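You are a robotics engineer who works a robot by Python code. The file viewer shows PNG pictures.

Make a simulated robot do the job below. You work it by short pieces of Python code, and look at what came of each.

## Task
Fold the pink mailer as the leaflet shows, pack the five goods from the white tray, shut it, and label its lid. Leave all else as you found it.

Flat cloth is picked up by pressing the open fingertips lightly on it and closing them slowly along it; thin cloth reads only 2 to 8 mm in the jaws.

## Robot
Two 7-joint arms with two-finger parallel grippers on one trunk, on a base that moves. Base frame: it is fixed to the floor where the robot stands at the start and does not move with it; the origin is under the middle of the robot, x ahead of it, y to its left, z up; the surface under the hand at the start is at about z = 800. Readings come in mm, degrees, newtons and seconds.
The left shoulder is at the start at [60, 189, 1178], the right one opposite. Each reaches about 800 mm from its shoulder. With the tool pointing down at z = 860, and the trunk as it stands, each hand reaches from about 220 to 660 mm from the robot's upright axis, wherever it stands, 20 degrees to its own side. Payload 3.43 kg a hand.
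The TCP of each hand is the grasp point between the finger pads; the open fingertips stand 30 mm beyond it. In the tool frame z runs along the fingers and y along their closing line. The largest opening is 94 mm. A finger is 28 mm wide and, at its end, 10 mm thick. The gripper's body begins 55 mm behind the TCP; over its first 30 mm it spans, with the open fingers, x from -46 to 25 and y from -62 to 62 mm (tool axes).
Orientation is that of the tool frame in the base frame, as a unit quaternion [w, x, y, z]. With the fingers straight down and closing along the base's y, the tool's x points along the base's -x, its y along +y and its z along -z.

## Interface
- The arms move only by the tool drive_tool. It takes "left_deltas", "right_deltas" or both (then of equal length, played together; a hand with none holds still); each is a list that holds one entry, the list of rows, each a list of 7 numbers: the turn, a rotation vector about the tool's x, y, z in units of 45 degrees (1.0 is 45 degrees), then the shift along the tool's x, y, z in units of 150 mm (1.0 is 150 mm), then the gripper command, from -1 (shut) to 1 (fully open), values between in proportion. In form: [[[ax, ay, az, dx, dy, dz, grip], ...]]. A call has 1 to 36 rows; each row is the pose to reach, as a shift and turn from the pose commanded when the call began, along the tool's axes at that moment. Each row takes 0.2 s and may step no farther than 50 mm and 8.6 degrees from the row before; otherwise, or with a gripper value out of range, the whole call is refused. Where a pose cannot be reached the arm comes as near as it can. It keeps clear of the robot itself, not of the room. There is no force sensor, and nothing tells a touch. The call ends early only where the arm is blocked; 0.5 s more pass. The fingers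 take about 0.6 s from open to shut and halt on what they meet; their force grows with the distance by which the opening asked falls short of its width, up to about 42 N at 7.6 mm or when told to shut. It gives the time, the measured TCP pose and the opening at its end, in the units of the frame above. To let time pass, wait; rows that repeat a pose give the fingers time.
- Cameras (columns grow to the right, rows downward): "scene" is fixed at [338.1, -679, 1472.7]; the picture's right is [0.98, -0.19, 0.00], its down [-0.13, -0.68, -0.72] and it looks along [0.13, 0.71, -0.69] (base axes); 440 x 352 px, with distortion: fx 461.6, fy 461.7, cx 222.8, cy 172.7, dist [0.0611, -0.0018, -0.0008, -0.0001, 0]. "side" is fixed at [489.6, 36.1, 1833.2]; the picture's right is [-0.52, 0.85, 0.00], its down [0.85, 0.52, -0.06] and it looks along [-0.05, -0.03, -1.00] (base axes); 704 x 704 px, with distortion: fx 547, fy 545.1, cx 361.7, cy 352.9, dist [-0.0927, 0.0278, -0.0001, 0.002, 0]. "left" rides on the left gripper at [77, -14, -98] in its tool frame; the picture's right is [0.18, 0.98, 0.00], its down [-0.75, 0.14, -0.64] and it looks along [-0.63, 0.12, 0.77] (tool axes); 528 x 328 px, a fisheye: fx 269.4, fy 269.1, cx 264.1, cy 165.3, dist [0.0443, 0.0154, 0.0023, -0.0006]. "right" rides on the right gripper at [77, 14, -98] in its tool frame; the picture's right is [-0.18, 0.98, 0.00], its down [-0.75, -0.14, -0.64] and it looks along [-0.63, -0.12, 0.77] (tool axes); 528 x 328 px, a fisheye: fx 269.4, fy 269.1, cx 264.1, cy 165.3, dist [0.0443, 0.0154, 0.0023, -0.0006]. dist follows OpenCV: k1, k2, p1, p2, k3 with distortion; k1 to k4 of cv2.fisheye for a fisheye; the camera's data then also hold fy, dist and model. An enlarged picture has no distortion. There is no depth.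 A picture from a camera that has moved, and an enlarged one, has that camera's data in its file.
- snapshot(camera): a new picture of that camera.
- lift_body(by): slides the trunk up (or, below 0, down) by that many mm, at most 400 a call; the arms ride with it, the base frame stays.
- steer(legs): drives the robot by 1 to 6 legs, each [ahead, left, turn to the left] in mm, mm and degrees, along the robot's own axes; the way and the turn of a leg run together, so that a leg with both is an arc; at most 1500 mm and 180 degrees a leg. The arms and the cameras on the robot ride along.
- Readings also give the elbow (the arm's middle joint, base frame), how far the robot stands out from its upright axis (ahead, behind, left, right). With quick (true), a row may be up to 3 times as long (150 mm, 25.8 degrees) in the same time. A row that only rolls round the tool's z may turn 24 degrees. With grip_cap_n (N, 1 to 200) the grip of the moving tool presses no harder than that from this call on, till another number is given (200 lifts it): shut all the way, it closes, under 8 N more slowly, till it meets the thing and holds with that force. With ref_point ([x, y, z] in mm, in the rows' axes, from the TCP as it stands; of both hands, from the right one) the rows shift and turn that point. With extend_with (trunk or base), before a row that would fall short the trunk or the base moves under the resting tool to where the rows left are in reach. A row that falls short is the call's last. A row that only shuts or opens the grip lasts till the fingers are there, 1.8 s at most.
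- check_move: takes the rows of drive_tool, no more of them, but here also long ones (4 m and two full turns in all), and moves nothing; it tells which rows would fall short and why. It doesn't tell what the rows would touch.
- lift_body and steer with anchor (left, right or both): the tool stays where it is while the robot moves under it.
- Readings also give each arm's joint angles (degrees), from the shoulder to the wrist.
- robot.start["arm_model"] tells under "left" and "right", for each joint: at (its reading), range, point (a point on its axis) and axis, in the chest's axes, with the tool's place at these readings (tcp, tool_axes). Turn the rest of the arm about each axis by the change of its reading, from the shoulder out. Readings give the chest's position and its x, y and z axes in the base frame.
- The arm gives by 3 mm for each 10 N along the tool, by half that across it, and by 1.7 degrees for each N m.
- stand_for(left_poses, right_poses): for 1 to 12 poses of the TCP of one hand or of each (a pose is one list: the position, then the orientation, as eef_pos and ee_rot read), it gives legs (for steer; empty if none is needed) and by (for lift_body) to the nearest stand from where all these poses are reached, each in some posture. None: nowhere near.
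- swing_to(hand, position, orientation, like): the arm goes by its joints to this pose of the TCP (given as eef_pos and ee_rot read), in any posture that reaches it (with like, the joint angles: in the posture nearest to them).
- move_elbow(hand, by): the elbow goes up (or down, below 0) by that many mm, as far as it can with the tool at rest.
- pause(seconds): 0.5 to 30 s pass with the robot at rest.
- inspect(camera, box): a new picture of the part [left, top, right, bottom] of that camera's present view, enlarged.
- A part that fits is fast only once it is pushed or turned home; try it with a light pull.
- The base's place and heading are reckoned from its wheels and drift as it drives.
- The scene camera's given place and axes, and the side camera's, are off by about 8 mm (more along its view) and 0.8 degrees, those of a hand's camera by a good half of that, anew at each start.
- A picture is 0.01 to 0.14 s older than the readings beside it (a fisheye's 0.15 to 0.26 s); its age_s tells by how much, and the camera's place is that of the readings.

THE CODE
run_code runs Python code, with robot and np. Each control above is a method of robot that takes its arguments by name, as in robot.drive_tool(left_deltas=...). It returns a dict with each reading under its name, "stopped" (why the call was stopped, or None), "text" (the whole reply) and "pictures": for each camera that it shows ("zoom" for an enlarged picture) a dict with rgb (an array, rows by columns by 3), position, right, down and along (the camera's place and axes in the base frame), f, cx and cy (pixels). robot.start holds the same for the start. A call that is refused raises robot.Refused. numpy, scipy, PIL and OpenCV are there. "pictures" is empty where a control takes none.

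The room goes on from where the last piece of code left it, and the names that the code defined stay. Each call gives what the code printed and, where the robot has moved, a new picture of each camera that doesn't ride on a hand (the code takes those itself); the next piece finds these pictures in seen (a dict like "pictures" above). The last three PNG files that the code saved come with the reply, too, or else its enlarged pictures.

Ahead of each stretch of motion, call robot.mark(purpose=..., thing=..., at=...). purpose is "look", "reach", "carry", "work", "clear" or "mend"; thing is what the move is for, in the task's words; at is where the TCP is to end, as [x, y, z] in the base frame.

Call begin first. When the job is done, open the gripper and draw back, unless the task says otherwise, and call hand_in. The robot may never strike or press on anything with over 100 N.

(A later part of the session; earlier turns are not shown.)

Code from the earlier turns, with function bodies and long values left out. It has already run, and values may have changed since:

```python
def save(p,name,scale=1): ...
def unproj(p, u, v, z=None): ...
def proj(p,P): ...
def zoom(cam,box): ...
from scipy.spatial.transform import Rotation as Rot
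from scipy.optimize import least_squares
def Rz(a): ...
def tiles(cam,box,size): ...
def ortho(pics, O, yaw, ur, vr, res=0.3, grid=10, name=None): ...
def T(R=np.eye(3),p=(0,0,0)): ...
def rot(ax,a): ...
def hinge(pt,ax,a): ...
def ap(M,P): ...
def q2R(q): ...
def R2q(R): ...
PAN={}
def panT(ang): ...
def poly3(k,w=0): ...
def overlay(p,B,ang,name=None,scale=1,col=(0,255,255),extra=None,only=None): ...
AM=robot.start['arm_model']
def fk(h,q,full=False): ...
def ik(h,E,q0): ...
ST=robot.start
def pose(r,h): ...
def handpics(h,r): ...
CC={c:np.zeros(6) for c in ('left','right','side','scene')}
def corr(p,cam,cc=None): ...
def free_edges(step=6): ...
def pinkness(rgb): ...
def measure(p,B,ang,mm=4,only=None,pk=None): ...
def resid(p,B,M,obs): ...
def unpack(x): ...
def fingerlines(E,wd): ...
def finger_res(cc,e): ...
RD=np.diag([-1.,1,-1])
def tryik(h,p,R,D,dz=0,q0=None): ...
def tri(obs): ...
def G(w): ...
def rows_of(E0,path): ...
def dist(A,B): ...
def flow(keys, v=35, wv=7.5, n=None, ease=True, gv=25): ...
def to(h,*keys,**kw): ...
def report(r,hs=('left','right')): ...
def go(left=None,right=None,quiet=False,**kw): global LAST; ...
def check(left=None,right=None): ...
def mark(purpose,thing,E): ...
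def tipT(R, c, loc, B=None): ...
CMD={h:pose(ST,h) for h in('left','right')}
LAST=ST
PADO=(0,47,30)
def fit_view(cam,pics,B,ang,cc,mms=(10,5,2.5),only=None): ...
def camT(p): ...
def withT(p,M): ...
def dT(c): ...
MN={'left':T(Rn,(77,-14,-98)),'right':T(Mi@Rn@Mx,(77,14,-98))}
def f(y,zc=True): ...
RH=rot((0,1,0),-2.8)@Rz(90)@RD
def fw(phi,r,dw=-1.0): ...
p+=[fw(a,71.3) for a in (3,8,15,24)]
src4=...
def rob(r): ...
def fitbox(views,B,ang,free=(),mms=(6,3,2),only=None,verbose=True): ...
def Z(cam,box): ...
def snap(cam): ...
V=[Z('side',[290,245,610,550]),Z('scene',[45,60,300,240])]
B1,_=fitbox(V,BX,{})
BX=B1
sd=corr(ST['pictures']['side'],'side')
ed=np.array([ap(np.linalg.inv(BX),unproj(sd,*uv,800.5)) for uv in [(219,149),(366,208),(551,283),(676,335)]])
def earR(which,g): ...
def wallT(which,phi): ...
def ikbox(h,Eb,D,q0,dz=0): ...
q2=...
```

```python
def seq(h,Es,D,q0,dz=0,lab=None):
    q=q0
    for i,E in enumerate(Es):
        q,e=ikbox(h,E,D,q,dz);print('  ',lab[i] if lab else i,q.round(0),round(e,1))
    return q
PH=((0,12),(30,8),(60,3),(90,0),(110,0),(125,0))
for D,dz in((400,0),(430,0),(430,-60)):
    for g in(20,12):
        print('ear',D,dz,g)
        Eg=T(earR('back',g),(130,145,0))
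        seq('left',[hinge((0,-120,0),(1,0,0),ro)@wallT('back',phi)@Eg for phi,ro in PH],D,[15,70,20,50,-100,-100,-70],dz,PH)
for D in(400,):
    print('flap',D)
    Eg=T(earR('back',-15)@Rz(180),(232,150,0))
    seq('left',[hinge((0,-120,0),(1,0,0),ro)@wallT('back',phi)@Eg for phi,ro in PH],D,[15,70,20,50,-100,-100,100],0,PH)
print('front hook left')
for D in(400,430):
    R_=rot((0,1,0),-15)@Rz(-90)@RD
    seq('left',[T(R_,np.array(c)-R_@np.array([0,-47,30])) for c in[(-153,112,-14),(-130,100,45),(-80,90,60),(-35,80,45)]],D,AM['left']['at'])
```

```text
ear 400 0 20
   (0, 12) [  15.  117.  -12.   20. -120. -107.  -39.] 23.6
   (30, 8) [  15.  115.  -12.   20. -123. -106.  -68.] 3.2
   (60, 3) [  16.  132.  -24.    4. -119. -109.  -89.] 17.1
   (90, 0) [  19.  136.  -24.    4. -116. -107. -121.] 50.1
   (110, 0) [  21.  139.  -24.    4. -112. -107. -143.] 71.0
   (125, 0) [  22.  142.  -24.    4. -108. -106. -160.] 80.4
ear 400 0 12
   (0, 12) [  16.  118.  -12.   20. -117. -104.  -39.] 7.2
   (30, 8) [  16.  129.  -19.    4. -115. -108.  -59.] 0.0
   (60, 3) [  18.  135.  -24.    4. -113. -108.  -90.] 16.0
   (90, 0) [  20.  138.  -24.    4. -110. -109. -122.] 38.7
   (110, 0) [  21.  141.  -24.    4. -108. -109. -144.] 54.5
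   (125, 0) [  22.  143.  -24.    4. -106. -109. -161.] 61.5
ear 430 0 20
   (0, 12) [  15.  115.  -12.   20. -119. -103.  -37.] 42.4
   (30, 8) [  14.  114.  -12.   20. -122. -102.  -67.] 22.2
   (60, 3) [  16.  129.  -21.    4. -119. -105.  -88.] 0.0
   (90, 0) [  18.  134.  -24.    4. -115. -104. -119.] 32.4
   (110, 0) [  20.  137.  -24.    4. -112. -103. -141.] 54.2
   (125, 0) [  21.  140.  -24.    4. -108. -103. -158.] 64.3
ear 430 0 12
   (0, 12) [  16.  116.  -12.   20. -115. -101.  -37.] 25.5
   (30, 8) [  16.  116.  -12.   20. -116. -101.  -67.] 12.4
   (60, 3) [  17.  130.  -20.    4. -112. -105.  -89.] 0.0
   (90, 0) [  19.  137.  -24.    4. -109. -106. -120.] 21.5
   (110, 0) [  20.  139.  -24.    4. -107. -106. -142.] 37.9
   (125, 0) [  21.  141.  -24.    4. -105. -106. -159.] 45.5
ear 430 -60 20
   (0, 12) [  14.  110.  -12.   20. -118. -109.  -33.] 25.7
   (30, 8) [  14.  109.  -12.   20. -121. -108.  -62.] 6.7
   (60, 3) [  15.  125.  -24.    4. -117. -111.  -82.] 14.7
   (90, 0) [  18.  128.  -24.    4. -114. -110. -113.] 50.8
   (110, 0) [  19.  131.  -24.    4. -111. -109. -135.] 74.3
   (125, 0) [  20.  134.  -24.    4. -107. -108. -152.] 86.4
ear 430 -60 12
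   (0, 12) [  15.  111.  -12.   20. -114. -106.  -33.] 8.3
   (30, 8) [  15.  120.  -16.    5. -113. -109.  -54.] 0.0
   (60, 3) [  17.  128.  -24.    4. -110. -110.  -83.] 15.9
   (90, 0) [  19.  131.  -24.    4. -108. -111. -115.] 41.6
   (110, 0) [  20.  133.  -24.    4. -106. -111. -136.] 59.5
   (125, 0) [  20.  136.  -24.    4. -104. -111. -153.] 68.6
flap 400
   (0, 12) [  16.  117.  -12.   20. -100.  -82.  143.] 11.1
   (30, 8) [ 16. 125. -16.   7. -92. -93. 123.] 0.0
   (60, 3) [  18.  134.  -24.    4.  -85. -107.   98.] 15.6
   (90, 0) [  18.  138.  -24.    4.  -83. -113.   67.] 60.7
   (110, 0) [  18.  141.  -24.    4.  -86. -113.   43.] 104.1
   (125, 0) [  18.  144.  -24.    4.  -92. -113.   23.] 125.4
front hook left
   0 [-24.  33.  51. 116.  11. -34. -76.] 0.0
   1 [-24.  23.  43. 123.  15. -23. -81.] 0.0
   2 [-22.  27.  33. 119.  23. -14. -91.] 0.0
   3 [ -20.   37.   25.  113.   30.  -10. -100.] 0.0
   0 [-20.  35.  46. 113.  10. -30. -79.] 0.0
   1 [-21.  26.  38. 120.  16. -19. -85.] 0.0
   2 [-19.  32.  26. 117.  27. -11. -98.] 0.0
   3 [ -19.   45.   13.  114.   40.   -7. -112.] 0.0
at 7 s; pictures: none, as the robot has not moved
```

```python
src5=r'''
ZERO={h:fk(h,np.zeros(7),True) for h in AM}
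def aik(h,E,pitches=np.arange(-30,121,3),mg=3):
    # E in chest axes; forearm pitch: 0 straight down, + forward. returns list of (pitch,q)
    E0,P0=ZERO[h];a=AM[h];rg=np.array(a['range']);s1=1 if h=='left' else -1
    Wl=np.linalg.inv(E0)@np.r_[P0[5],1];Wp=(E@Wl)[:3]-P0[1]
    az=np.degrees(np.arctan2(Wp[1],Wp[0]));rr=np.hypot(Wp[0],Wp[1])
    l=[P0[2]-P0[1],P0[3]-P0[2],P0[5]-P0[3]];L=[np.hypot(v[0],v[2]) for v in l];a0=[np.degrees(np.arctan2(v[0],v[2])) for v in l]
    out=[]
    for pt in pitches:
        th3=180-pt;ex=rr-L[2]*np.sin(np.radians(th3));ez=Wp[2]-L[2]*np.cos(np.radians(th3));d=np.hypot(ex,ez)
        c=(d*d-L[0]**2-L[1]**2)/(2*L[0]*L[1])
        if abs(c)>1: continue
        b=np.arccos(c);th1=np.degrees(np.arctan2(ex,ez)-np.arctan2(L[1]*np.sin(b),L[0]+L[1]*np.cos(b)));th2=th1+np.degrees(b)
        q2=th1-a0[0];q3=th2-a0[1]-q2;q4=th3-a0[2]-q2-q3
        q=np.array([s1*az,q2,q3,q4,0,0,0])
        if np.any(q[:4]<rg[:4,0]+mg) or np.any(q[:4]>rg[:4,1]-mg): continue
        Rr=fk(h,q)[:3,:3].T@E[:3,:3]
        ax=[AX0[h][i] for i in(4,5,6)]
        Bm=np.array([np.cross(ax[1],ax[0]),ax[1],ax[0]]).T;U,_,Vt=np.linalg.svd(Bm);Bm=U@Vt
        e=Rot.from_matrix(Bm.T@Rr@Bm).as_euler('ZYZ',degrees=True);sg=np.sign(ax[0]@ax[2])
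        for w in([e[0],e[1],e[2]*sg],[e[0]+180,-e[1],(e[2]+180)*sg]):
            w=(np.array(w)+180)%360-180
            if np.all(w>rg[4:,0]+mg) and np.all(w<rg[4:,1]-mg): out.append((pt,np.r_[q[:4],w]))
    return out
def axes0(h):
    a=AM[h];M=np.eye(4);ax=[]
    for i in range(7):
        ax.append(ZERO[h][0][:3,:3].T@M[:3,:3]@np.array(a['axis'][i]));M=M@hinge(a['point'][i],a['axis'][i],-a['at'][i])
    return ax
AX0={h:axes0(h) for h in AM}
def show(h,Ec,lab=''):
    o=aik(h,Ec);t=''
    for nm,grp in(('pos',[x for x in o if x[1][5]>=0]),('neg7-',[x for x in o if x[1][5]<0 and x[1][6]<0]),('neg7+',[x for x in o if x[1][5]<0 and x[1][6]>=0])):
        if grp: t+=' | %s p%d..%d %s>%s'%(nm,grp[0][0],grp[-1][0],grp[0][1][4:].round().astype(int),grp[-1][1][4:].round().astype(int))
    print('  ',lab,t or 'NONE')
def CB(D,dz=0,y=0,yaw=0): return T(Rz(yaw),(D,y,801.5-1177.5-dz))
'''
exec(src5)
import warnings;warnings.filterwarnings('ignore')
o=aik('left',CB(400)@T(earR('back',20),(130,145,50)));print(len(o),[np.round(dist(fk('left',q),CB(400)@T(earR('back',20),(130,145,50))),1) for _,q in o[:2]])
for D,dz in((400,0),(430,0),(430,-80)):
    for g in(20,12):
        print('ear',D,dz,g)
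        Eg=T(earR('back',g),(130,145,0))
        for phi,ro in PH: show('left',CB(D,dz)@hinge((0,-120,0),(1,0,0),ro)@wallT('back',phi)@Eg,(phi,ro))
for D,dz in((400,0),(400,-80)):
    print('flap',D,dz)
    Eg=T(earR('back',-15)@Rz(180),(232,150,0))
    for phi,ro in PH: show('left',CB(D,dz)@hinge((0,-120,0),(1,0,0),ro)@wallT('back',phi)@Eg,(phi,ro))
```

```text
0 []
ear 400 0 20
   (0, 12) NONE
   (30, 8) NONE
   (60, 3)  | neg7- p45..57 [-123  -89 -115]>[-123  -96 -105]
   (90, 0)  | neg7- p27..48 [-115  -78 -161]>[-118  -87 -142]
   (110, 0)  | neg7- p42..42 [-113  -83 -167]>[-113  -83 -167]
   (125, 0)  | neg7+ p15..33 [-104  -75  151]>[-107  -80  169]
ear 400 0 12
   (0, 12) NONE
   (30, 8)  | neg7- p54..63 [-119  -99  -77]>[-117 -103  -69]
   (60, 3)  | neg7- p42..54 [-117  -92 -118]>[-117  -98 -107]
   (90, 0)  | neg7- p30..48 [-114  -87 -159]>[-113  -94 -142]
   (110, 0)  | neg7- p42..42 [-111  -91 -168]>[-111  -91 -168]
   (125, 0)  | neg7+ p18..33 [-108  -83  155]>[-109  -88  169]
ear 430 0 20
   (0, 12) NONE
   (30, 8) NONE
   (60, 3)  | neg7- p54..63 [-122  -94 -107]>[-122  -99  -99]
   (90, 0)  | neg7- p36..51 [-116  -81 -153]>[-117  -88 -139]
   (110, 0)  | neg7- p42..45 [-111  -82 -167]>[-112  -83 -164]
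   (125, 0)  | neg7+ p21..30 [-103  -77  157]>[-105  -79  166]
ear 430 0 12
   (0, 12) NONE
   (30, 8) NONE
   (60, 3)  | neg7- p54..63 [-116  -97 -107]>[-114 -101  -99]
   (90, 0)  | neg7- p36..51 [-113  -89 -153]>[-112  -94 -139]
   (110, 0)  | neg7- p42..45 [-110  -90 -167]>[-110  -91 -165]
   (125, 0)  | neg7+ p24..30 [-107  -85  161]>[-108  -87  166]
ear 430 -80 20
   (0, 12) NONE
   (30, 8) NONE
   (60, 3)  | neg7- p51..66 [-123  -92 -110]>[-121 -100  -97]
   (90, 0)  | neg7- p36..57 [-116  -81 -153]>[-117  -90 -134]
   (110, 0)  | neg7- p42..51 [-111  -82 -167]>[-112  -85 -159]
   (125, 0)  | neg7+ p21..30 [-103  -77  157]>[-105  -79  166]
ear 430 -80 12
   (0, 12) NONE
   (30, 8)  | neg7- p60..69 [-117 -101  -71]>[-115 -105  -63]
   (60, 3)  | neg7- p48..63 [-116  -94 -112]>[-114 -101  -99]
   (90, 0)  | neg7- p36..54 [-113  -89 -153]>[-112  -95 -136]
   (110, 0)  | neg7- p42..51 [-110  -90 -167]>[-110  -93 -159]
   (125, 0)  | neg7+ p24..30 [-107  -85  161]>[-108  -87  166]
flap 400 0
   (0, 12) NONE
   (30, 8)  | neg7+ p57..66 [-92 -92 109]>[-92 -93 118]
   (60, 3)  | neg7+ p42..54 [ -93 -104   66]>[ -90 -105   78]
   (90, 0)  | neg7+ p30..30 [-104 -112   23]>[-104 -112   23]
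   (110, 0)  | neg7- p21..24 [-114 -110   -8]>[-113 -111   -5]
   (125, 0)  | neg7- p18..24 [-120 -108  -27]>[-119 -111  -21]
flap 400 -80
   (0, 12)  | neg7+ p57..66 [-99 -83 137]>[-100  -85  146]
   (30, 8)  | neg7+ p51..63 [-93 -92 103]>[-92 -93 115]
   (60, 3)  | neg7+ p42..57 [ -93 -104   66]>[ -89 -105   81]
   (90, 0)  | neg7+ p30..30 [-104 -112   23]>[-104 -112   23]
   (110, 0)  | neg7- p24..24 [-113 -111   -5]>[-113 -111   -5]
   (125, 0)  | neg7- p18..24 [-120 -108  -27]>[-119 -111  -21]
at 7 s; pictures: none, as the robot has not moved
```

```python
El=np.linalg.inv(BX)@CMD['left'];print(El[:3,3])
def sh(E,d,B=None):
    B=BX if B is None else B
    return T(E[:3,:3],E[:3,3]+B[:3,:3]@np.array(d,float))
pl=[(sh(CMD['left'],(0,0,5)),94)]+flow([(sh(CMD['left'],(0,0,5)),94),(sh(CMD['left'],(-51,0,5)),94)],v=14)
check(pl)
mark('mend','pink mailer: slide the front wall over the table edge',pl[-1][0])
r=go(pl)
V=[Z('side',[290,215,610,530]),Z('scene',[20,60,290,250])]
B2,_=fitbox(V,BX@T(np.eye(3),(-48,0,0)),{},mms=(12,6,3,2))
print((np.linalg.inv(BX)@B2).round(3));overlay(V[0],B2,{},'a.png')
```

```text
[29.39 53.9  20.95]
6 rows: every row is in reach
!! time_s: 8.2
left_eef_pos: [312.2, 184.1, 833.0]
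left_ee_rot: [0.001, -0.254, 0.967, 0.001]
left_gripper_width: 93.7
left_joint angles: [-1.2, 33.6, 43.3, 110.5, 1.1, -7.7, 29.5]
left_elbow: [308.9, 182.1, 1309.1]
right_eef_pos: [284.2, 15.9, 864.1]
right_ee_rot: [-0.02, 0.864, -0.503, 0.014]
right_gripper_width: 94.0
right_joint angles: [-42.9, 28.7, 42.3, 104.8, -30.2, 1.7, -46.3]
right_elbow: [233.2, -27.9, 1338.5]
left joints allow a turn about the tool's z of: [200.0, -300.0]
trunk travel left (down, up): [-750.0, 240.0]
robot x, y, heading: [-1.2, -3.3, -0.1]
stands out: [383.0, 230.0, 257.0, 281.0]
chest position: [1.7, 0.2, 1176.8]
chest axes: [[1.0, -0.0001, -0.0015], [0.0001, 1.0, -0.0008], [0.0015, 0.0008, 1.0]]
stopped in row 5 (left hand): the arm was blocked; the commanded pose is now the measured one
left box [12.8 52.2 31.5] err [34.4 -1.7  5.5] rot [ 0.1 -0.1 -0. ] w 93.7 q [ -1  34  43 110   1  -8  30]
t 8.2 chest z 1176.8 stopped stopped in row 5 (left hand): the arm was blocked; the commanded pose is now the measured one
Traceback (most recent call last):
  File "code23", line 9, in <module>
    r=go(pl)
RuntimeError: stopped
at 8 s; pictures: scene, side
```

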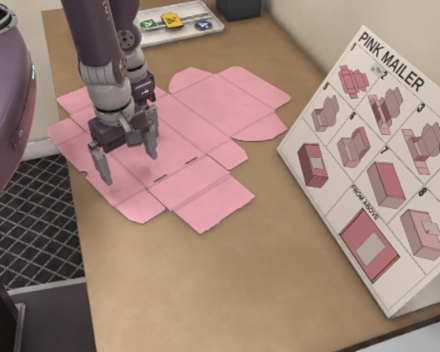

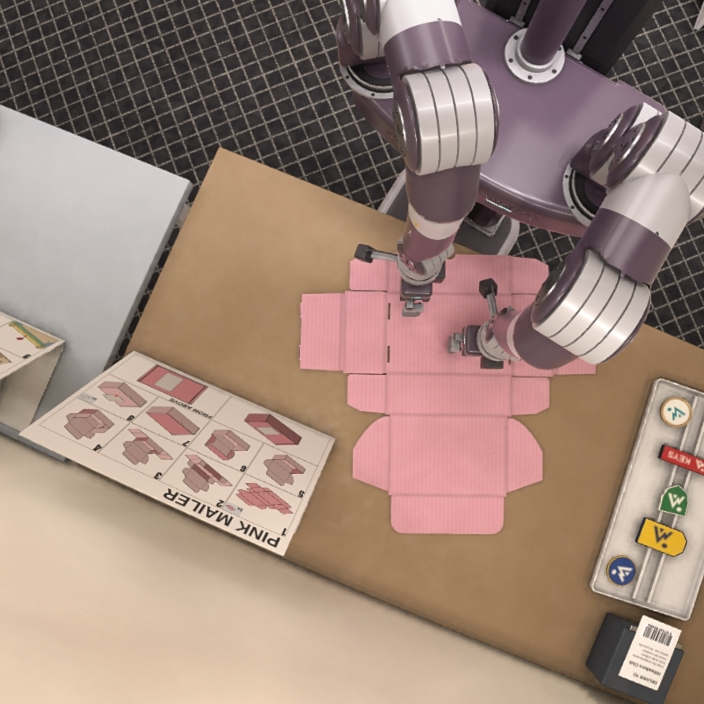

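```python
CMD['left']=pose(LAST,'left')
V=[Z('side',[290,215,610,530]),Z('scene',[20,60,290,250])]
B2,_=fitbox(V,BX@T(np.eye(3),(-8,0,0)),{},mms=(12,6,3,2))
print((np.linalg.inv(BX)@B2).round(3))
save(zoom('scene',[0,0,220,200]),'a.png',2.3);save(snap('right'),'b.png',2);save(snap('left'),'c.png',2)
sc=corr(ST['pictures']['scene'],'scene')
for uv in[(33,72),(33,100),(28,130),(17,160),(0,190)]:
    o,d=unproj(sc,*uv);print(uv,[(o+d*(yy-o[1])/d[1]).round(0) for yy in(-60,0,60)])
```

```text
fit [319.32 126.18  30.01] n 482 med 0.3
[[ 1.   -0.    0.   -9.94]
 [ 0.    1.    0.   -1.52]
 [ 0.    0.    1.    0.  ]
 [ 0.    0.    0.    1.  ]]
(33, 72) [array([ 187.,  -60., 1109.]), array([ 172.,    0., 1074.]), array([ 157.,   60., 1039.])]
(33, 100) [array([ 174.,  -60., 1064.]), array([ 158.,    0., 1024.]), array([142.,  60., 985.])]
(28, 130) [array([ 152.,  -60., 1011.]), array([134.,   0., 966.]), array([116.,  60., 922.])]
(17, 160) [array([119., -60., 954.]), array([ 98.,   0., 904.]), array([ 76.,  60., 853.])]
(0, 190) [array([ 74., -60., 893.]), array([ 48.,   0., 837.]), array([ 22.,  60., 781.])]
at 8 s; pictures: a.png, b.png, c.png
```

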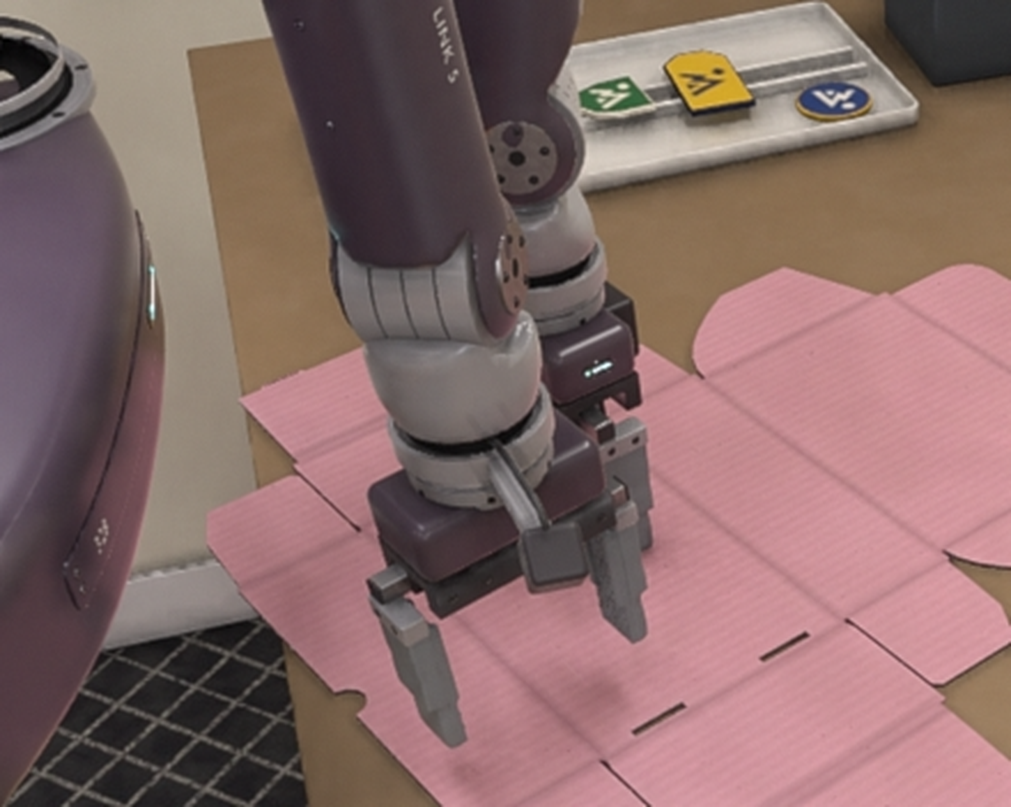

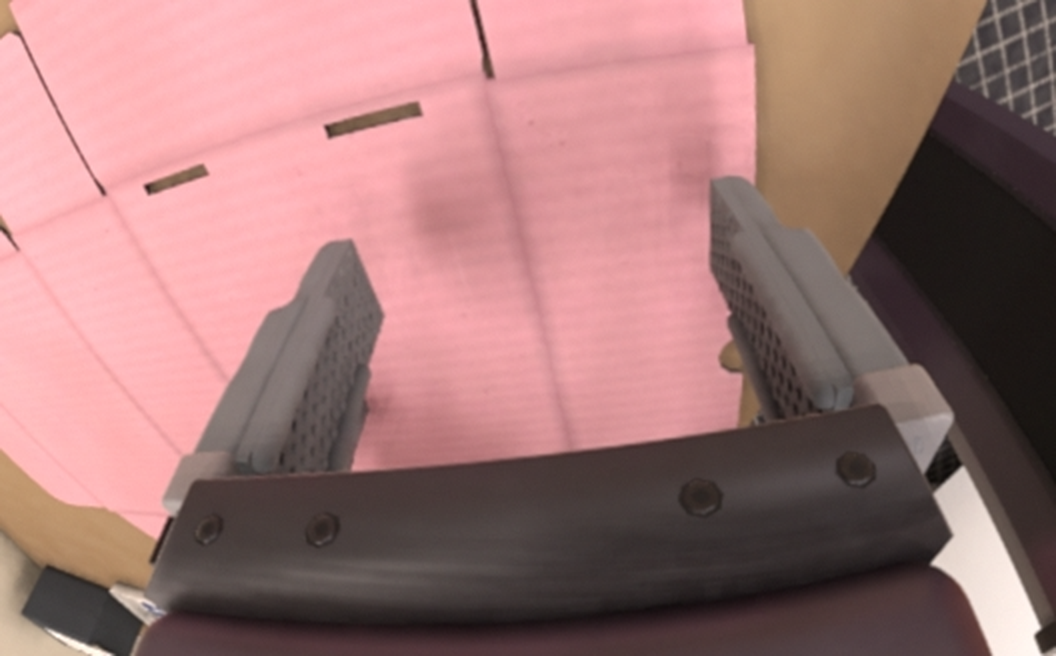

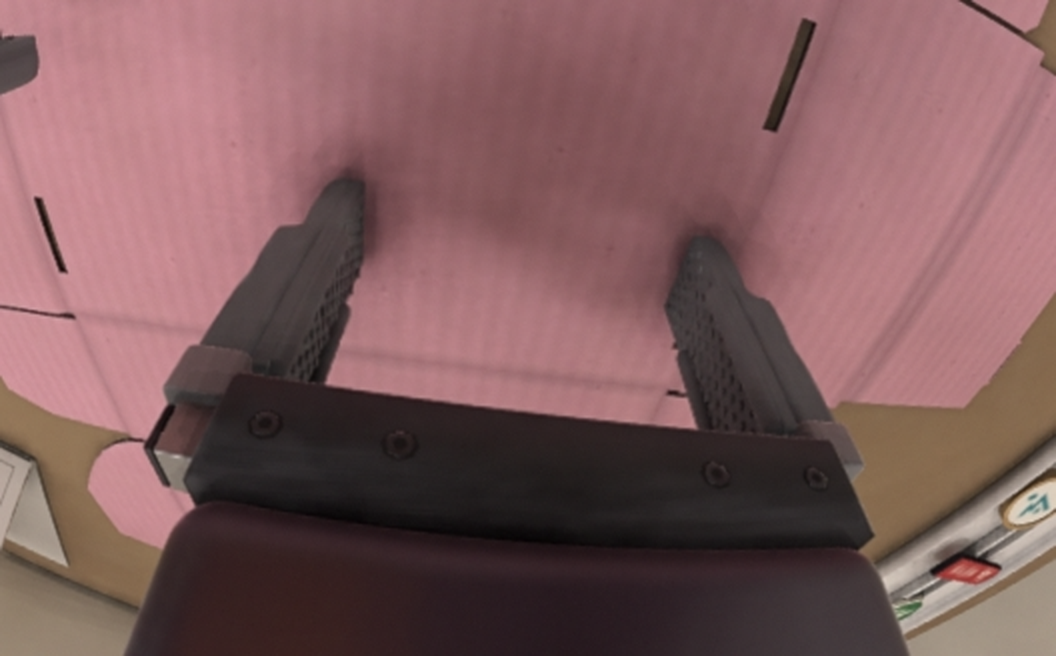

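```python
BX=B2
RHL=rot((0,1,0),-18)@Rz(-90)@RD
RP=Rz(90)@RD
Bfut=T(np.eye(3),(405,0,801.5))
El=tipT(RHL,(-165,114,55),(0,-47,30),Bfut);Er=tipT(RP,(68,-20,55),(0,0,30),Bfut)
pl=to('left',(sh(CMD['left'],(0,0,25)),94),(El,94));pr=to('right',(sh(CMD['right'],(30,-25,15)),94),(Er,94))
check(pl,pr)
mark('reach','front wall of the pink mailer',tipT(RHL,(-165,114,55),(0,-47,30)))
r=go(pl,pr)
tgt=BX[:2,3]-405*BX[:2,0];th=np.radians(30.0+0.1);d=tgt-np.array(LAST['robot x, y, heading'][:2])
A=np.array([[np.sin(th),-(1-np.cos(th))],[1-np.cos(th),np.sin(th)]])/th;leg=np.linalg.solve(A,d);print(tgt,leg)
before=LAST
r=robot.steer(legs=[[float(leg[0]),float(leg[1]),30.1]]);LAST=r;print(r['text'])
```

```text
18 rows: every row is in reach
left box [-45.8  11.7  98.9] err [-1.7  0.3  0.8] rot [-0.   0.1 -0.1] w 93.7 q [-27  25  38 137  14 -37 -75]
right box [  60.7 -203.3   86.4] err [0.8 0.1 1.4] rot [-0.2 -0.1  0.3] w 94.0 q [-22  62  -9  99   0  28 -68]
t 13.0 chest z 1177.2 stopped None
[-31.39 -76.37] [-48.71 -63.55]
time_s: 14.8
left_eef_pos: [154.7, 161.5, 899.8]
left_ee_rot: [0.079, 0.501, 0.851, 0.135]
left_gripper_width: 93.7
left_joint angles: [-26.7, 25.3, 37.7, 136.5, 13.5, -36.6, -75.4]
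left_elbow: [157.9, 130.9, 1361.0]
right_eef_pos: [395.5, 142.5, 887.8]
right_ee_rot: [0.001, 0.863, -0.504, 0.001]
right_gripper_width: 94.0
right_joint angles: [-22.2, 62.5, -8.8, 98.5, -0.4, 27.8, -67.8]
right_elbow: [295.4, 20.0, 1317.8]
trunk travel left (down, up): [-750.0, 240.0]
robot x, y, heading: [-32.5, -72.4, 28.9]
stands out: [537.0, 255.0, 277.0, 274.0]
chest position: [-28.5, -70.0, 1177.9]
chest axes: [[0.8736, 0.4866, -0.0016], [-0.4866, 0.8736, -0.0003], [0.0013, 0.001, 1.0]]
at 15 s; pictures: scene, side
```

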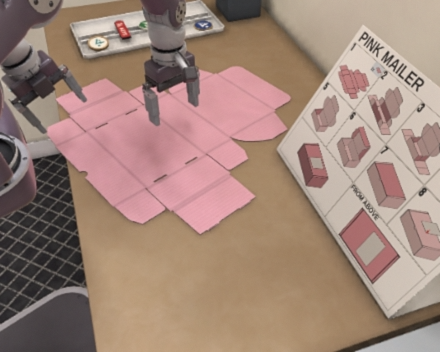

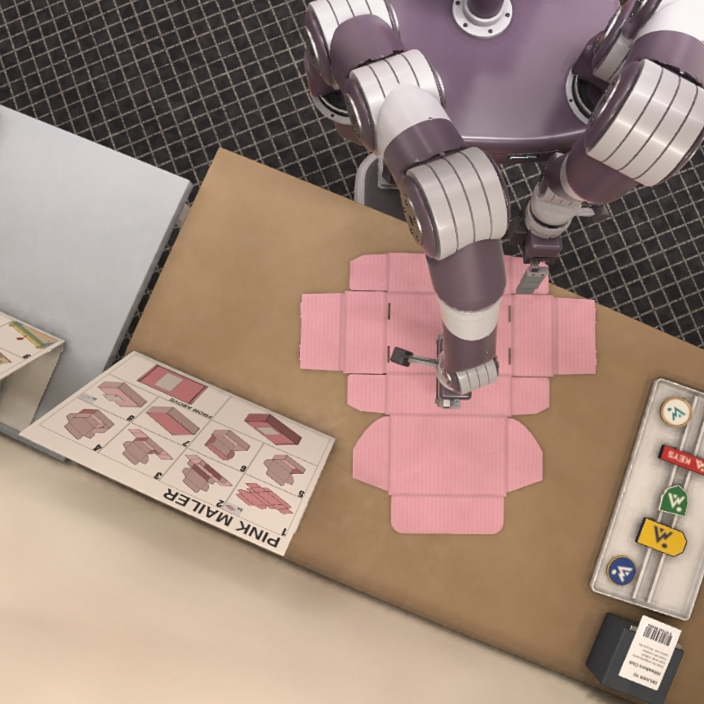

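```python
src6=r'''
DR=np.eye(4)
_corr=corr
def corr(p,cam,cc=None):
    q=_corr(p,cam,cc)
    return withT(q,DR@camT(q)) if cam in('side','scene') else q
def baseT(r):
    x,y,a=r['robot x, y, heading'];return T(Rz(a),(x,y,0))
def hview(h,box=None,E=None):
    # a hand picture, placed by the commanded pose (which has no reading noise)
    p=robot.snapshot(camera=h)['pictures'][h] if box is None else zoom(h,box)
    return withT(p,(CMD[h] if E is None else E)@MN[h]@dT(CC[h]))
def Hcam(h): return camT(robot.snapshot(camera=h)['pictures'][h])@np.linalg.inv(MN[h])
def fithand(h,B,ang,only=None,mms=(8,4,2),boxes=([20,0,284,164],[132,0,396,164],[244,0,508,164])):
    # true hand pose from its camera, given the blank
    P=[robot.snapshot(camera=h)['pictures'][h]]+[zoom(h,b) for b in boxes];x=np.zeros(6);M=panT(ang);X=MN[h]@dT(CC[h])
    def Eo(x): return T(Rot.from_rotvec(np.radians(x[:3])).as_matrix()@CMD[h][:3,:3],CMD[h][:3,3]+x[3:])
    for mm in mms:
        O=[measure(withT(p,Eo(x)@X),B,ang,mm,only) for p in P]
        s=least_squares(lambda x:np.r_[rob(np.concatenate([resid(withT(p,Eo(x)@X),B,M,o) for p,o in zip(P,O)])/.5),x/np.r_[.3,.3,.3,8,8,8]],x);x=s.x
    print(h,'hand-cmd rot',x[:3].round(2),'shift(box)',(B[:3,:3].T@x[3:]).round(2),[len(o) for o in O],np.median(np.abs(s.fun)).round(2))
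    return Eo(x)
'''
exec(src6)
Mb=baseT(LAST)@np.linalg.inv(baseT(before))
for h in CMD:
    CMD[h]=Mb@CMD[h];print(h,CMD[h][:3,3],pose(LAST,h)[:3,3],Hcam(h)[:3,3],dist(CMD[h],Hcam(h)))
Bt=BX.copy()
Hs={h:fithand(h,BX,{},mms=(14,8,4,2)) for h in CMD}
```

```text
left [152.63 164.22 899.56] [154.7 161.5 899.8] [154.21 161.64 900.37] (np.float64(3.135375734596346), np.float64(0.12217750047186282))
right [390.39 142.8  886.5 ] [395.5 142.5 887.8] [393.5  140.73 886.7 ] (np.float64(3.7489533639754673), np.float64(0.3980047463035645))
left hand-cmd rot [-0.04 -0.01  0.75] shift(box) [-0.38  1.31  0.71] [103, 16, 41, 136] 0.27
right hand-cmd rot [-0.07  0.    1.1 ] shift(box) [2.25 0.82 0.89] [33, 29, 3, 16] 0.16
at 15 s; pictures: 117_zoom.png, 118_zoom.png, 119_zoom.png
```

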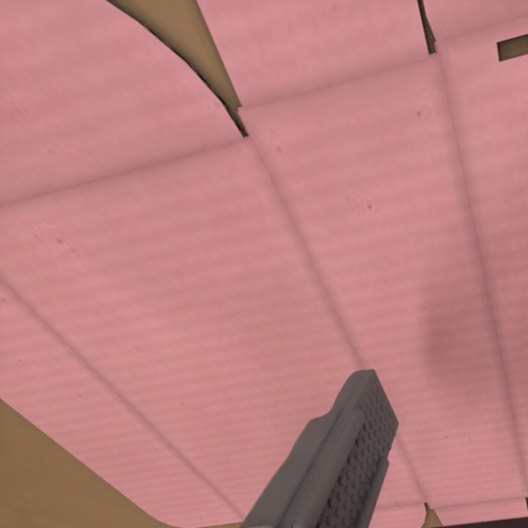

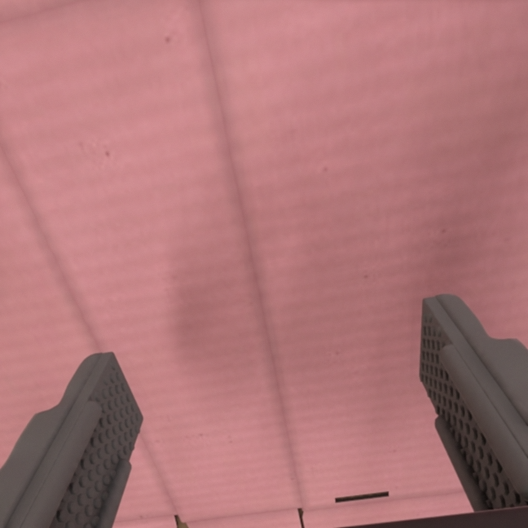

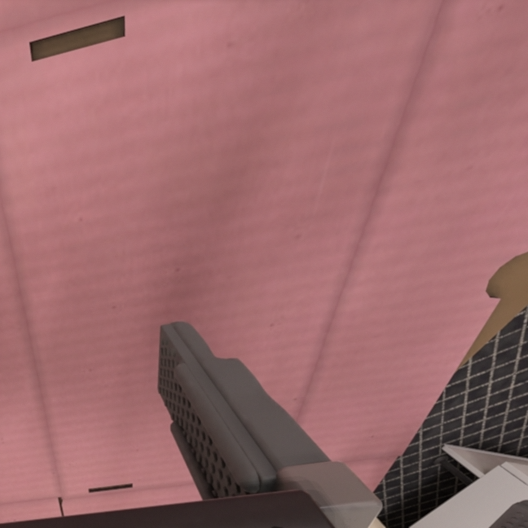

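```python
src7=r'''
def setRK(Hs):
    global RK
    ys=[];
    for h in Hs:
        for E in(Hcam0(h),pose0(LAST,h)):
            D=Hs[h][:3,:3]@E[:3,:3].T;ys.append(np.degrees(np.arctan2(D[1,0],D[0,0])))
    R=Rz(np.mean(ys));t=np.mean([Hs[h][:3,3]-R@E[:3,3] for h in Hs for E in(Hcam0(h),pose0(LAST,h))],0);t[2]=0
    RK=T(R,t);print('RK yaw',np.mean(ys).round(2),t)
def pose0(r,h): return T(q2R(r[h+'_ee_rot']),r[h+'_eef_pos'])
def Hcam0(h): return camT(robot.snapshot(camera=h)['pictures'][h])@np.linalg.inv(MN[h])
def pose(r,h): return RK@pose0(r,h)
def Hcam(h): return RK@Hcam0(h)
def corr(p,cam,cc=None):
    q=_corr(p,cam,cc)
    return withT(q,RK@camT(q)) if cam in('left','right') else q
def mark(purpose,thing,E): robot.mark(purpose=purpose,thing=thing,at=[float(v) for v in (np.linalg.inv(RK)@E)[:3,3]])
'''
exec(src7)
setRK(Hs)
for h in CMD:
    CMD[h]=T(Rz(np.degrees(Rot.from_matrix(Hs[h][:3,:3]@CMD[h][:3,:3].T).as_rotvec()[2]))@CMD[h][:3,:3],Hs[h][:3,3]-[0,0,.3])
report(LAST)
ed=np.array([ap(np.linalg.inv(BX),unproj(sd,*uv,800.5)) for uv in [(366,208),(551,283)]]);sl=(ed[1,0]-ed[0,0])/(ed[1,1]-ed[0,1]);ue=lambda v:ed[0,0]+sl*(v-ed[0,1]);print('edge u at v=100,117',ue(100),ue(117))
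PADL=(0,-47,30)
def hk(u,w,t,v=115): return (tipT(rot((0,1,0),-t)@Rz(-90)@RD,(u,v,w),PADL),94)
pl=to('left',hk(-162,5,18),hk(-157,-13,18),v=20)
pr=to('right',(tipT(RP,(68,-20,6),(0,0,30)),94),v=25);pr+=[(tipT(RP,(68,-20,w),(0,0,30)),94) for w in(1,-3)]
print(ap(np.linalg.inv(BX)@pl[-1][0],[(0,47,30),(0,-47,30)]))
check(pl,pr)
mark('reach','front wall of the pink mailer',pl[-1][0])
r=go(pl,pr)
overlay(snap('left'),BX,{},'a.png',2);save(zoom('scene',[20,70,120,170]),'b.png',2)
```

```text
RK yaw 0.73 [-0.75 -0.16  0.  ]
left box [-126.4  115.9   98.3] err [-0.7 -1.7 -0.2] rot [ 0. -0.  0.] w 93.7 q [-27  25  38 136  14 -37 -75]
right box [ 74.3 -18.5  86.3] err [2.2 1.9 0.7] rot [-0.2  0.   0.1] w 94.0 q [-22  62  -9  98   0  28 -68]
t 14.8 chest z 1177.9 stopped None
edge u at v=100,117 -138.34840139732944 -131.7139367302005
[[ -67.6   115.     16.05]
 [-157.    115.    -13.  ]]
5 rows: every row is in reach
left box [-123.1  111.8   29.8] err [-1.5 -3.2 -0.3] rot [ 0.  -0.  -0.2] w 93.7 q [-27  39  44 123  12 -43 -73]
right box [ 70.1 -20.7  30.7] err [ 2.1 -0.7  3.7] rot [-0.2  0.   0. ] w 94.0 q [-22  70  -6  94   0  23 -68]
t 16.2 chest z 1177.1 stopped None
at 16 s; pictures: scene, side, a.png, b.png
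```

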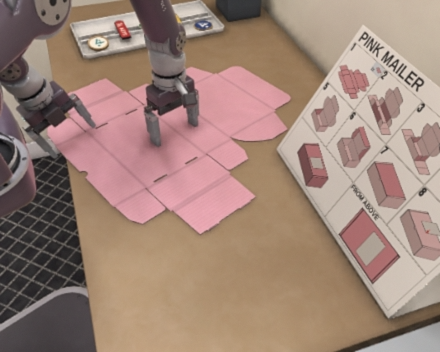

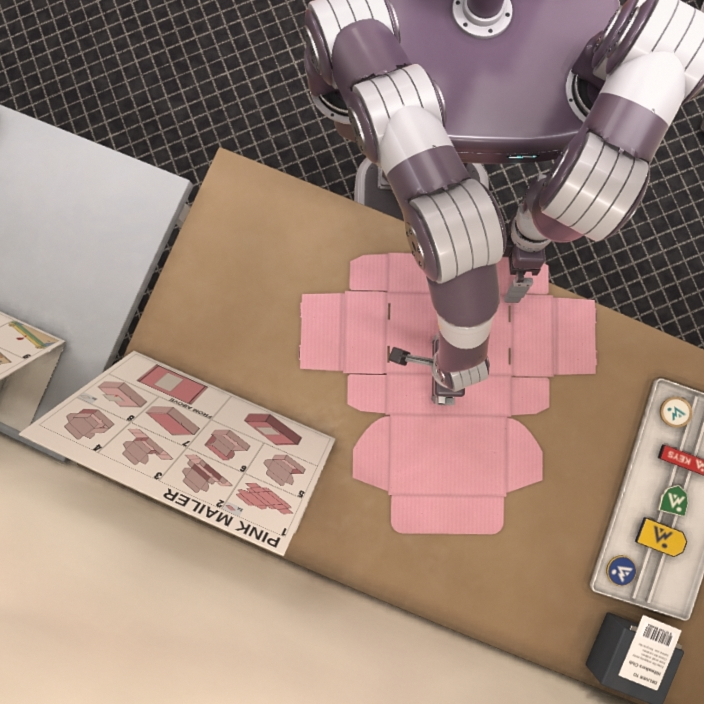

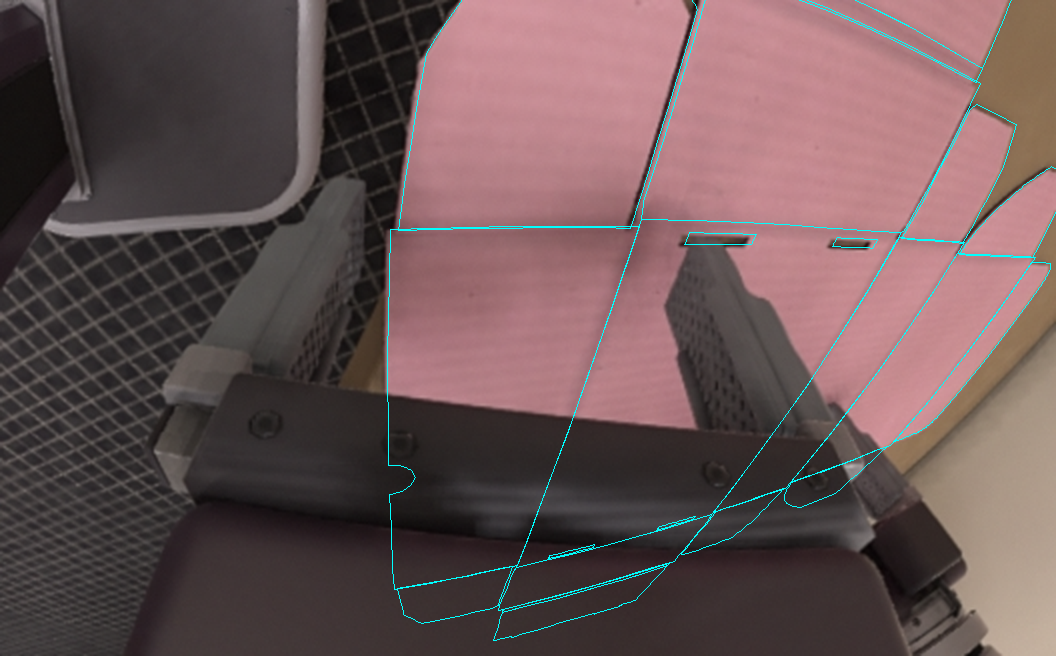

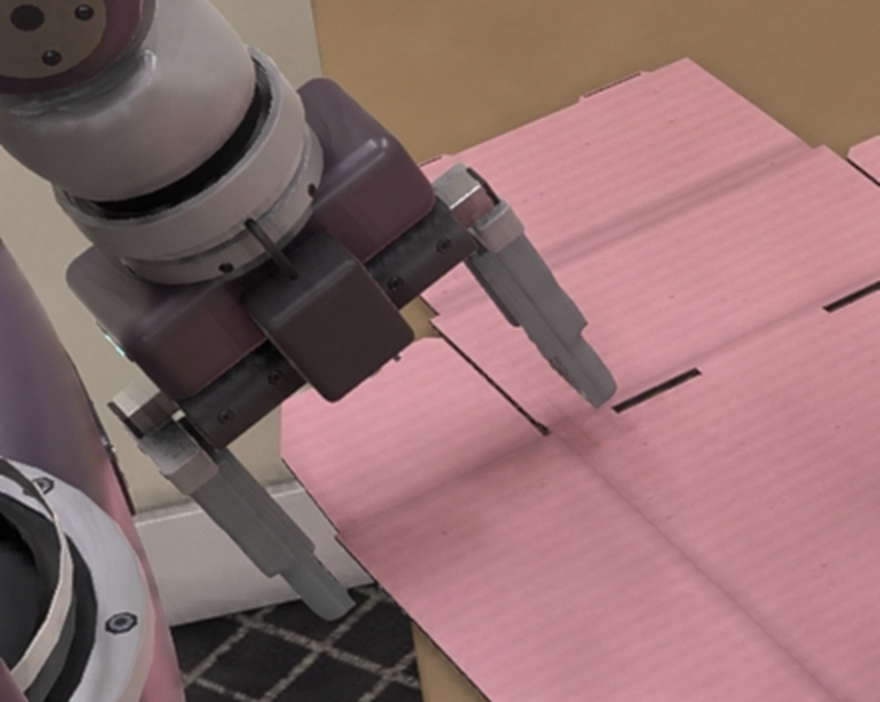

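```python
pl=[hk(-151,-13,18),hk(-146.5,-13,18)]
pl+=flow([pl[-1],hk(-145.6,-5,18),hk(-144,3,18),hk(-139.5,18,16),hk(-126.4,37.4,8),hk(-101.5,51.5,0),hk(-77,57,0),hk(-53,52,0)],v=14)
check(pl)
mark('work','front wall of the pink mailer',pl[-1][0])
r=go(pl)
A1=[Z('scene',[20,70,220,230]),snap('left'),Z('side',[330,220,570,380])]
pl=to('left',hk(-77,54,0),hk(-112,52,0),v=20)
r=go(pl)
A2=[Z('scene',[20,70,220,230]),snap('left'),Z('side',[330,220,570,380])]
overlay(A1[0],BX,{'front':115},'a.png',2);overlay(A2[0],BX,{'front':90},'b.png',2);overlay(A2[1],BX,{'front':90},'c.png',2)
```

```text
13 rows: every row is in reach
left box [ -8.3 112.7  84.3] err [-2.3 -2.3  2.3] rot [-0.   0.5 -0.2] w 93.7 q [-13  49   4 119   1   9 -78]
right box [ 70.3 -20.7  30.7] err [ 2.3 -0.7  3.7] rot [-0.2  0.  -0. ] w 93.9 q [-22  67  -1  91   0  23 -68]
t 19.3 chest z 1179.4 stopped None
left box [-65.4 113.3  82.7] err [-0.4 -1.7  0.7] rot [-0.1 -0.3  0. ] w 93.7 q [-16  44   9 129   0  -2 -74]
right box [ 70.4 -20.6  30.7] err [ 2.4 -0.6  3.7] rot [-0.2  0.  -0. ] w 93.9 q [-22  67  -1  91   0  23 -68]
t 20.5 chest z 1179.4 stopped None
at 20 s; pictures: scene, side, a.png, b.png, c.png
```

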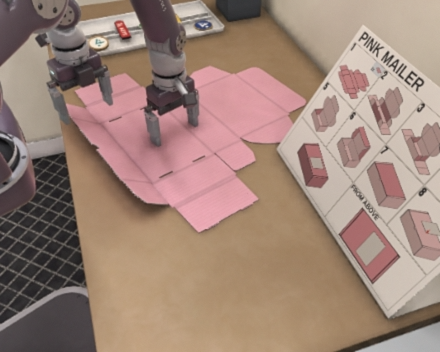

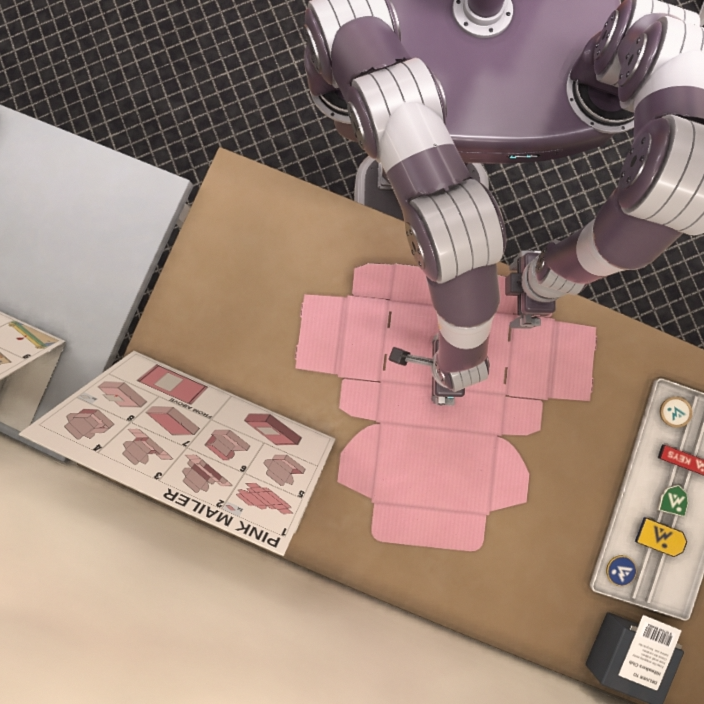

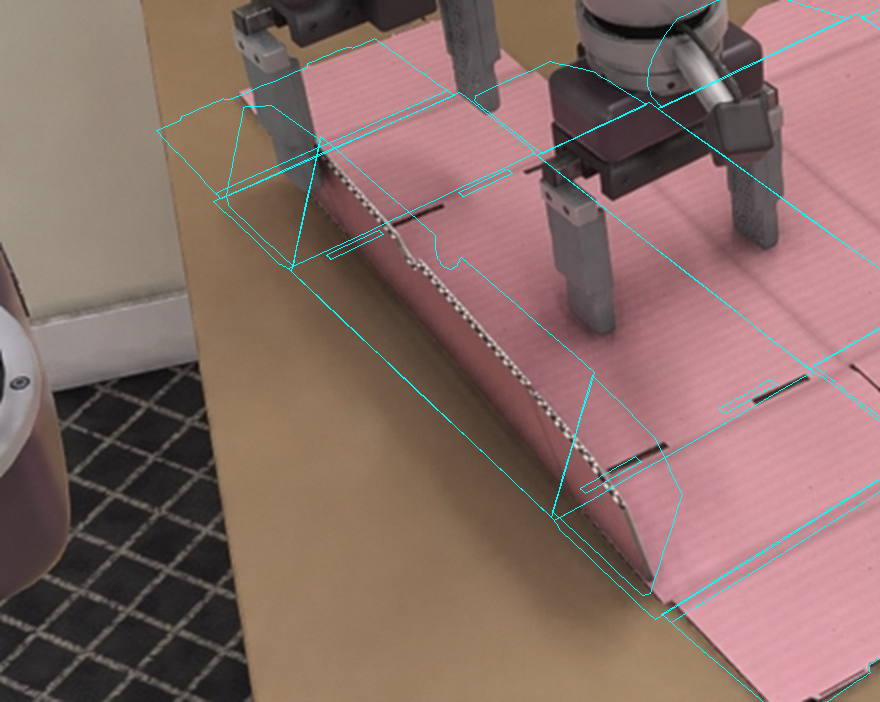

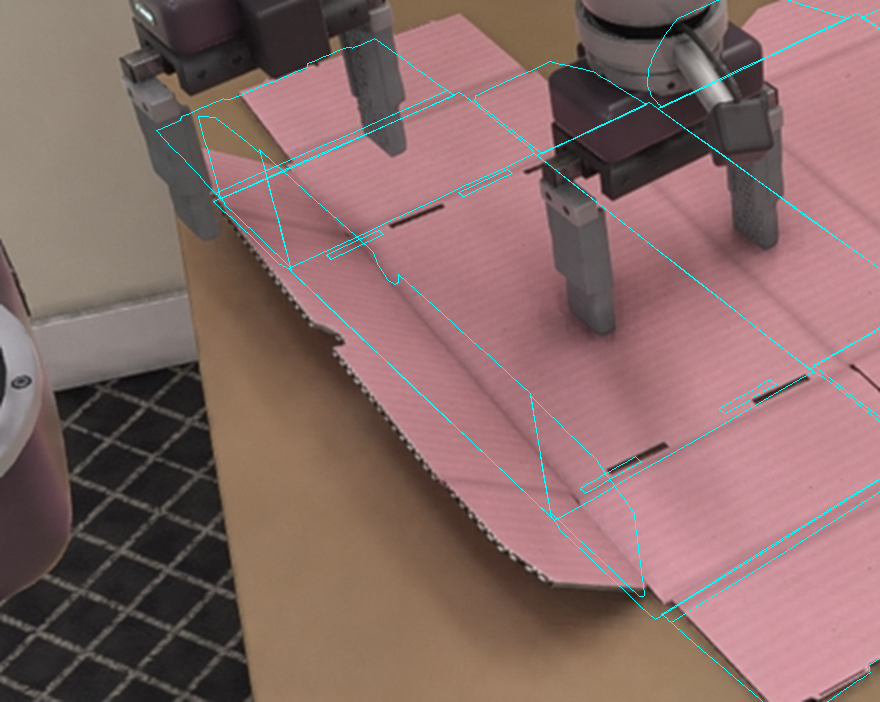

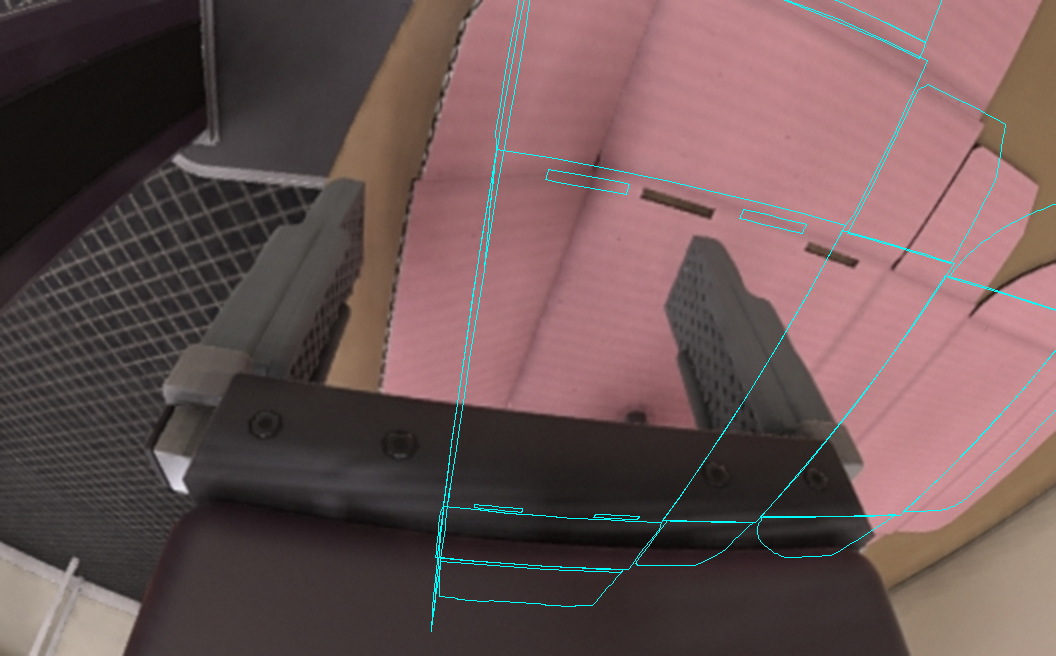

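```python
V=[Z('side',[280,230,610,560]),Z('scene',[45,60,310,240])]
flat=[k for k in PAN if k not in('front','earFL','earFR')]
B3,_=fitbox(V,BX@T(Rz(-5),(21,-6,0)),{},mms=(12,6,3,2),only=flat);print((np.linalg.inv(BX)@B3).round(3))
def fitpts(obs,B,ang,free,freeB=False):
    # obs: (picture, panel, (u,v,w), pixel)
    yaw=np.degrees(np.arctan2(B[1,0],B[0,0]));x0=np.r_[[ang.get(k,0) for k in free],B[0,3],B[1,3],yaw];n=len(free)
    def un(x):
        a=dict(ang);a.update(zip(free,x[:n]));return (T(Rz(x[n+2]),(x[n],x[n+1],B[2,3])) if freeB else B),a
    def f(x):
        Bn,a=un(x);M=panT(a);r=[]
        for p,k,X,uv in obs:
            P=ap(Bn@M[k],X);r+=list((proj(p,P)[0]-uv)*np.linalg.norm(P-p['position'])/p['f'])
        return np.r_[r,(x-x0)/60]
    s=least_squares(f,x0);print(dict(zip(free,s.x[:n].round(1))),s.x[n:].round(1) if freeB else '','res mm',s.fun[:-len(x0)].round(1));return un(s.x)
px=lambda u,v,s:(np.array([u,v])+.5)/s-.5
_,a1=fitpts([(A1[0],'earFR',(-134.8,-189.3,0),px(622,503,2)),(A1[0],'front',(-142,0,0),px(411,263,2))],B3,{'front':90},['front','earFR'])
_,a2=fitpts([(A2[0],'earFR',(-134.8,-189.3,0),px(552,583,2)),(A2[0],'front',(-152.8,-11,0),px(335,352,2)),(A2[1],'front',(-152.8,117.4,0),px(413,181,2))],B3,{'front':45},['front','earFR'])
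overlay(A1[1],B3,a1,'a.png',2);overlay(A2[1],B3,a2,'b.png',2);overlay(V[0],B3,a2,'c.png',1.4)
for h in CMD: print(h,(np.linalg.inv(BX)@Hcam(h))[:3,3],(np.linalg.inv(BX)@CMD[h])[:3,3])
print('left under load',(np.linalg.inv(BX)@camT(A1[1])@np.linalg.inv(MN['left']@dT(CC['left'])))[:3,3])
```

```text
fit [343.67 136.32  24.64] n 455 med 0.34
[[ 1.    0.09  0.   26.15]
 [-0.09  1.    0.   -3.4 ]
 [ 0.    0.    1.    0.  ]
 [ 0.    0.    0.    1.  ]]
{'front': np.float64(79.7), 'earFR': np.float64(0.9)}  res mm [1.4 2.1 0.5 1. ]
{'front': np.float64(37.0), 'earFR': np.float64(0.1)}  res mm [ 0.4  0.2 -1.3 -1.6 -0.  -1.8]
left [-64.27 112.97  83.14] [-65. 115.  82.]
right [ 69.85 -17.44  30.  ] [ 68. -20.  27.]
left under load [ -7.76 112.78  82.51]
at 20 s; pictures: a.png, b.png, c.png
```

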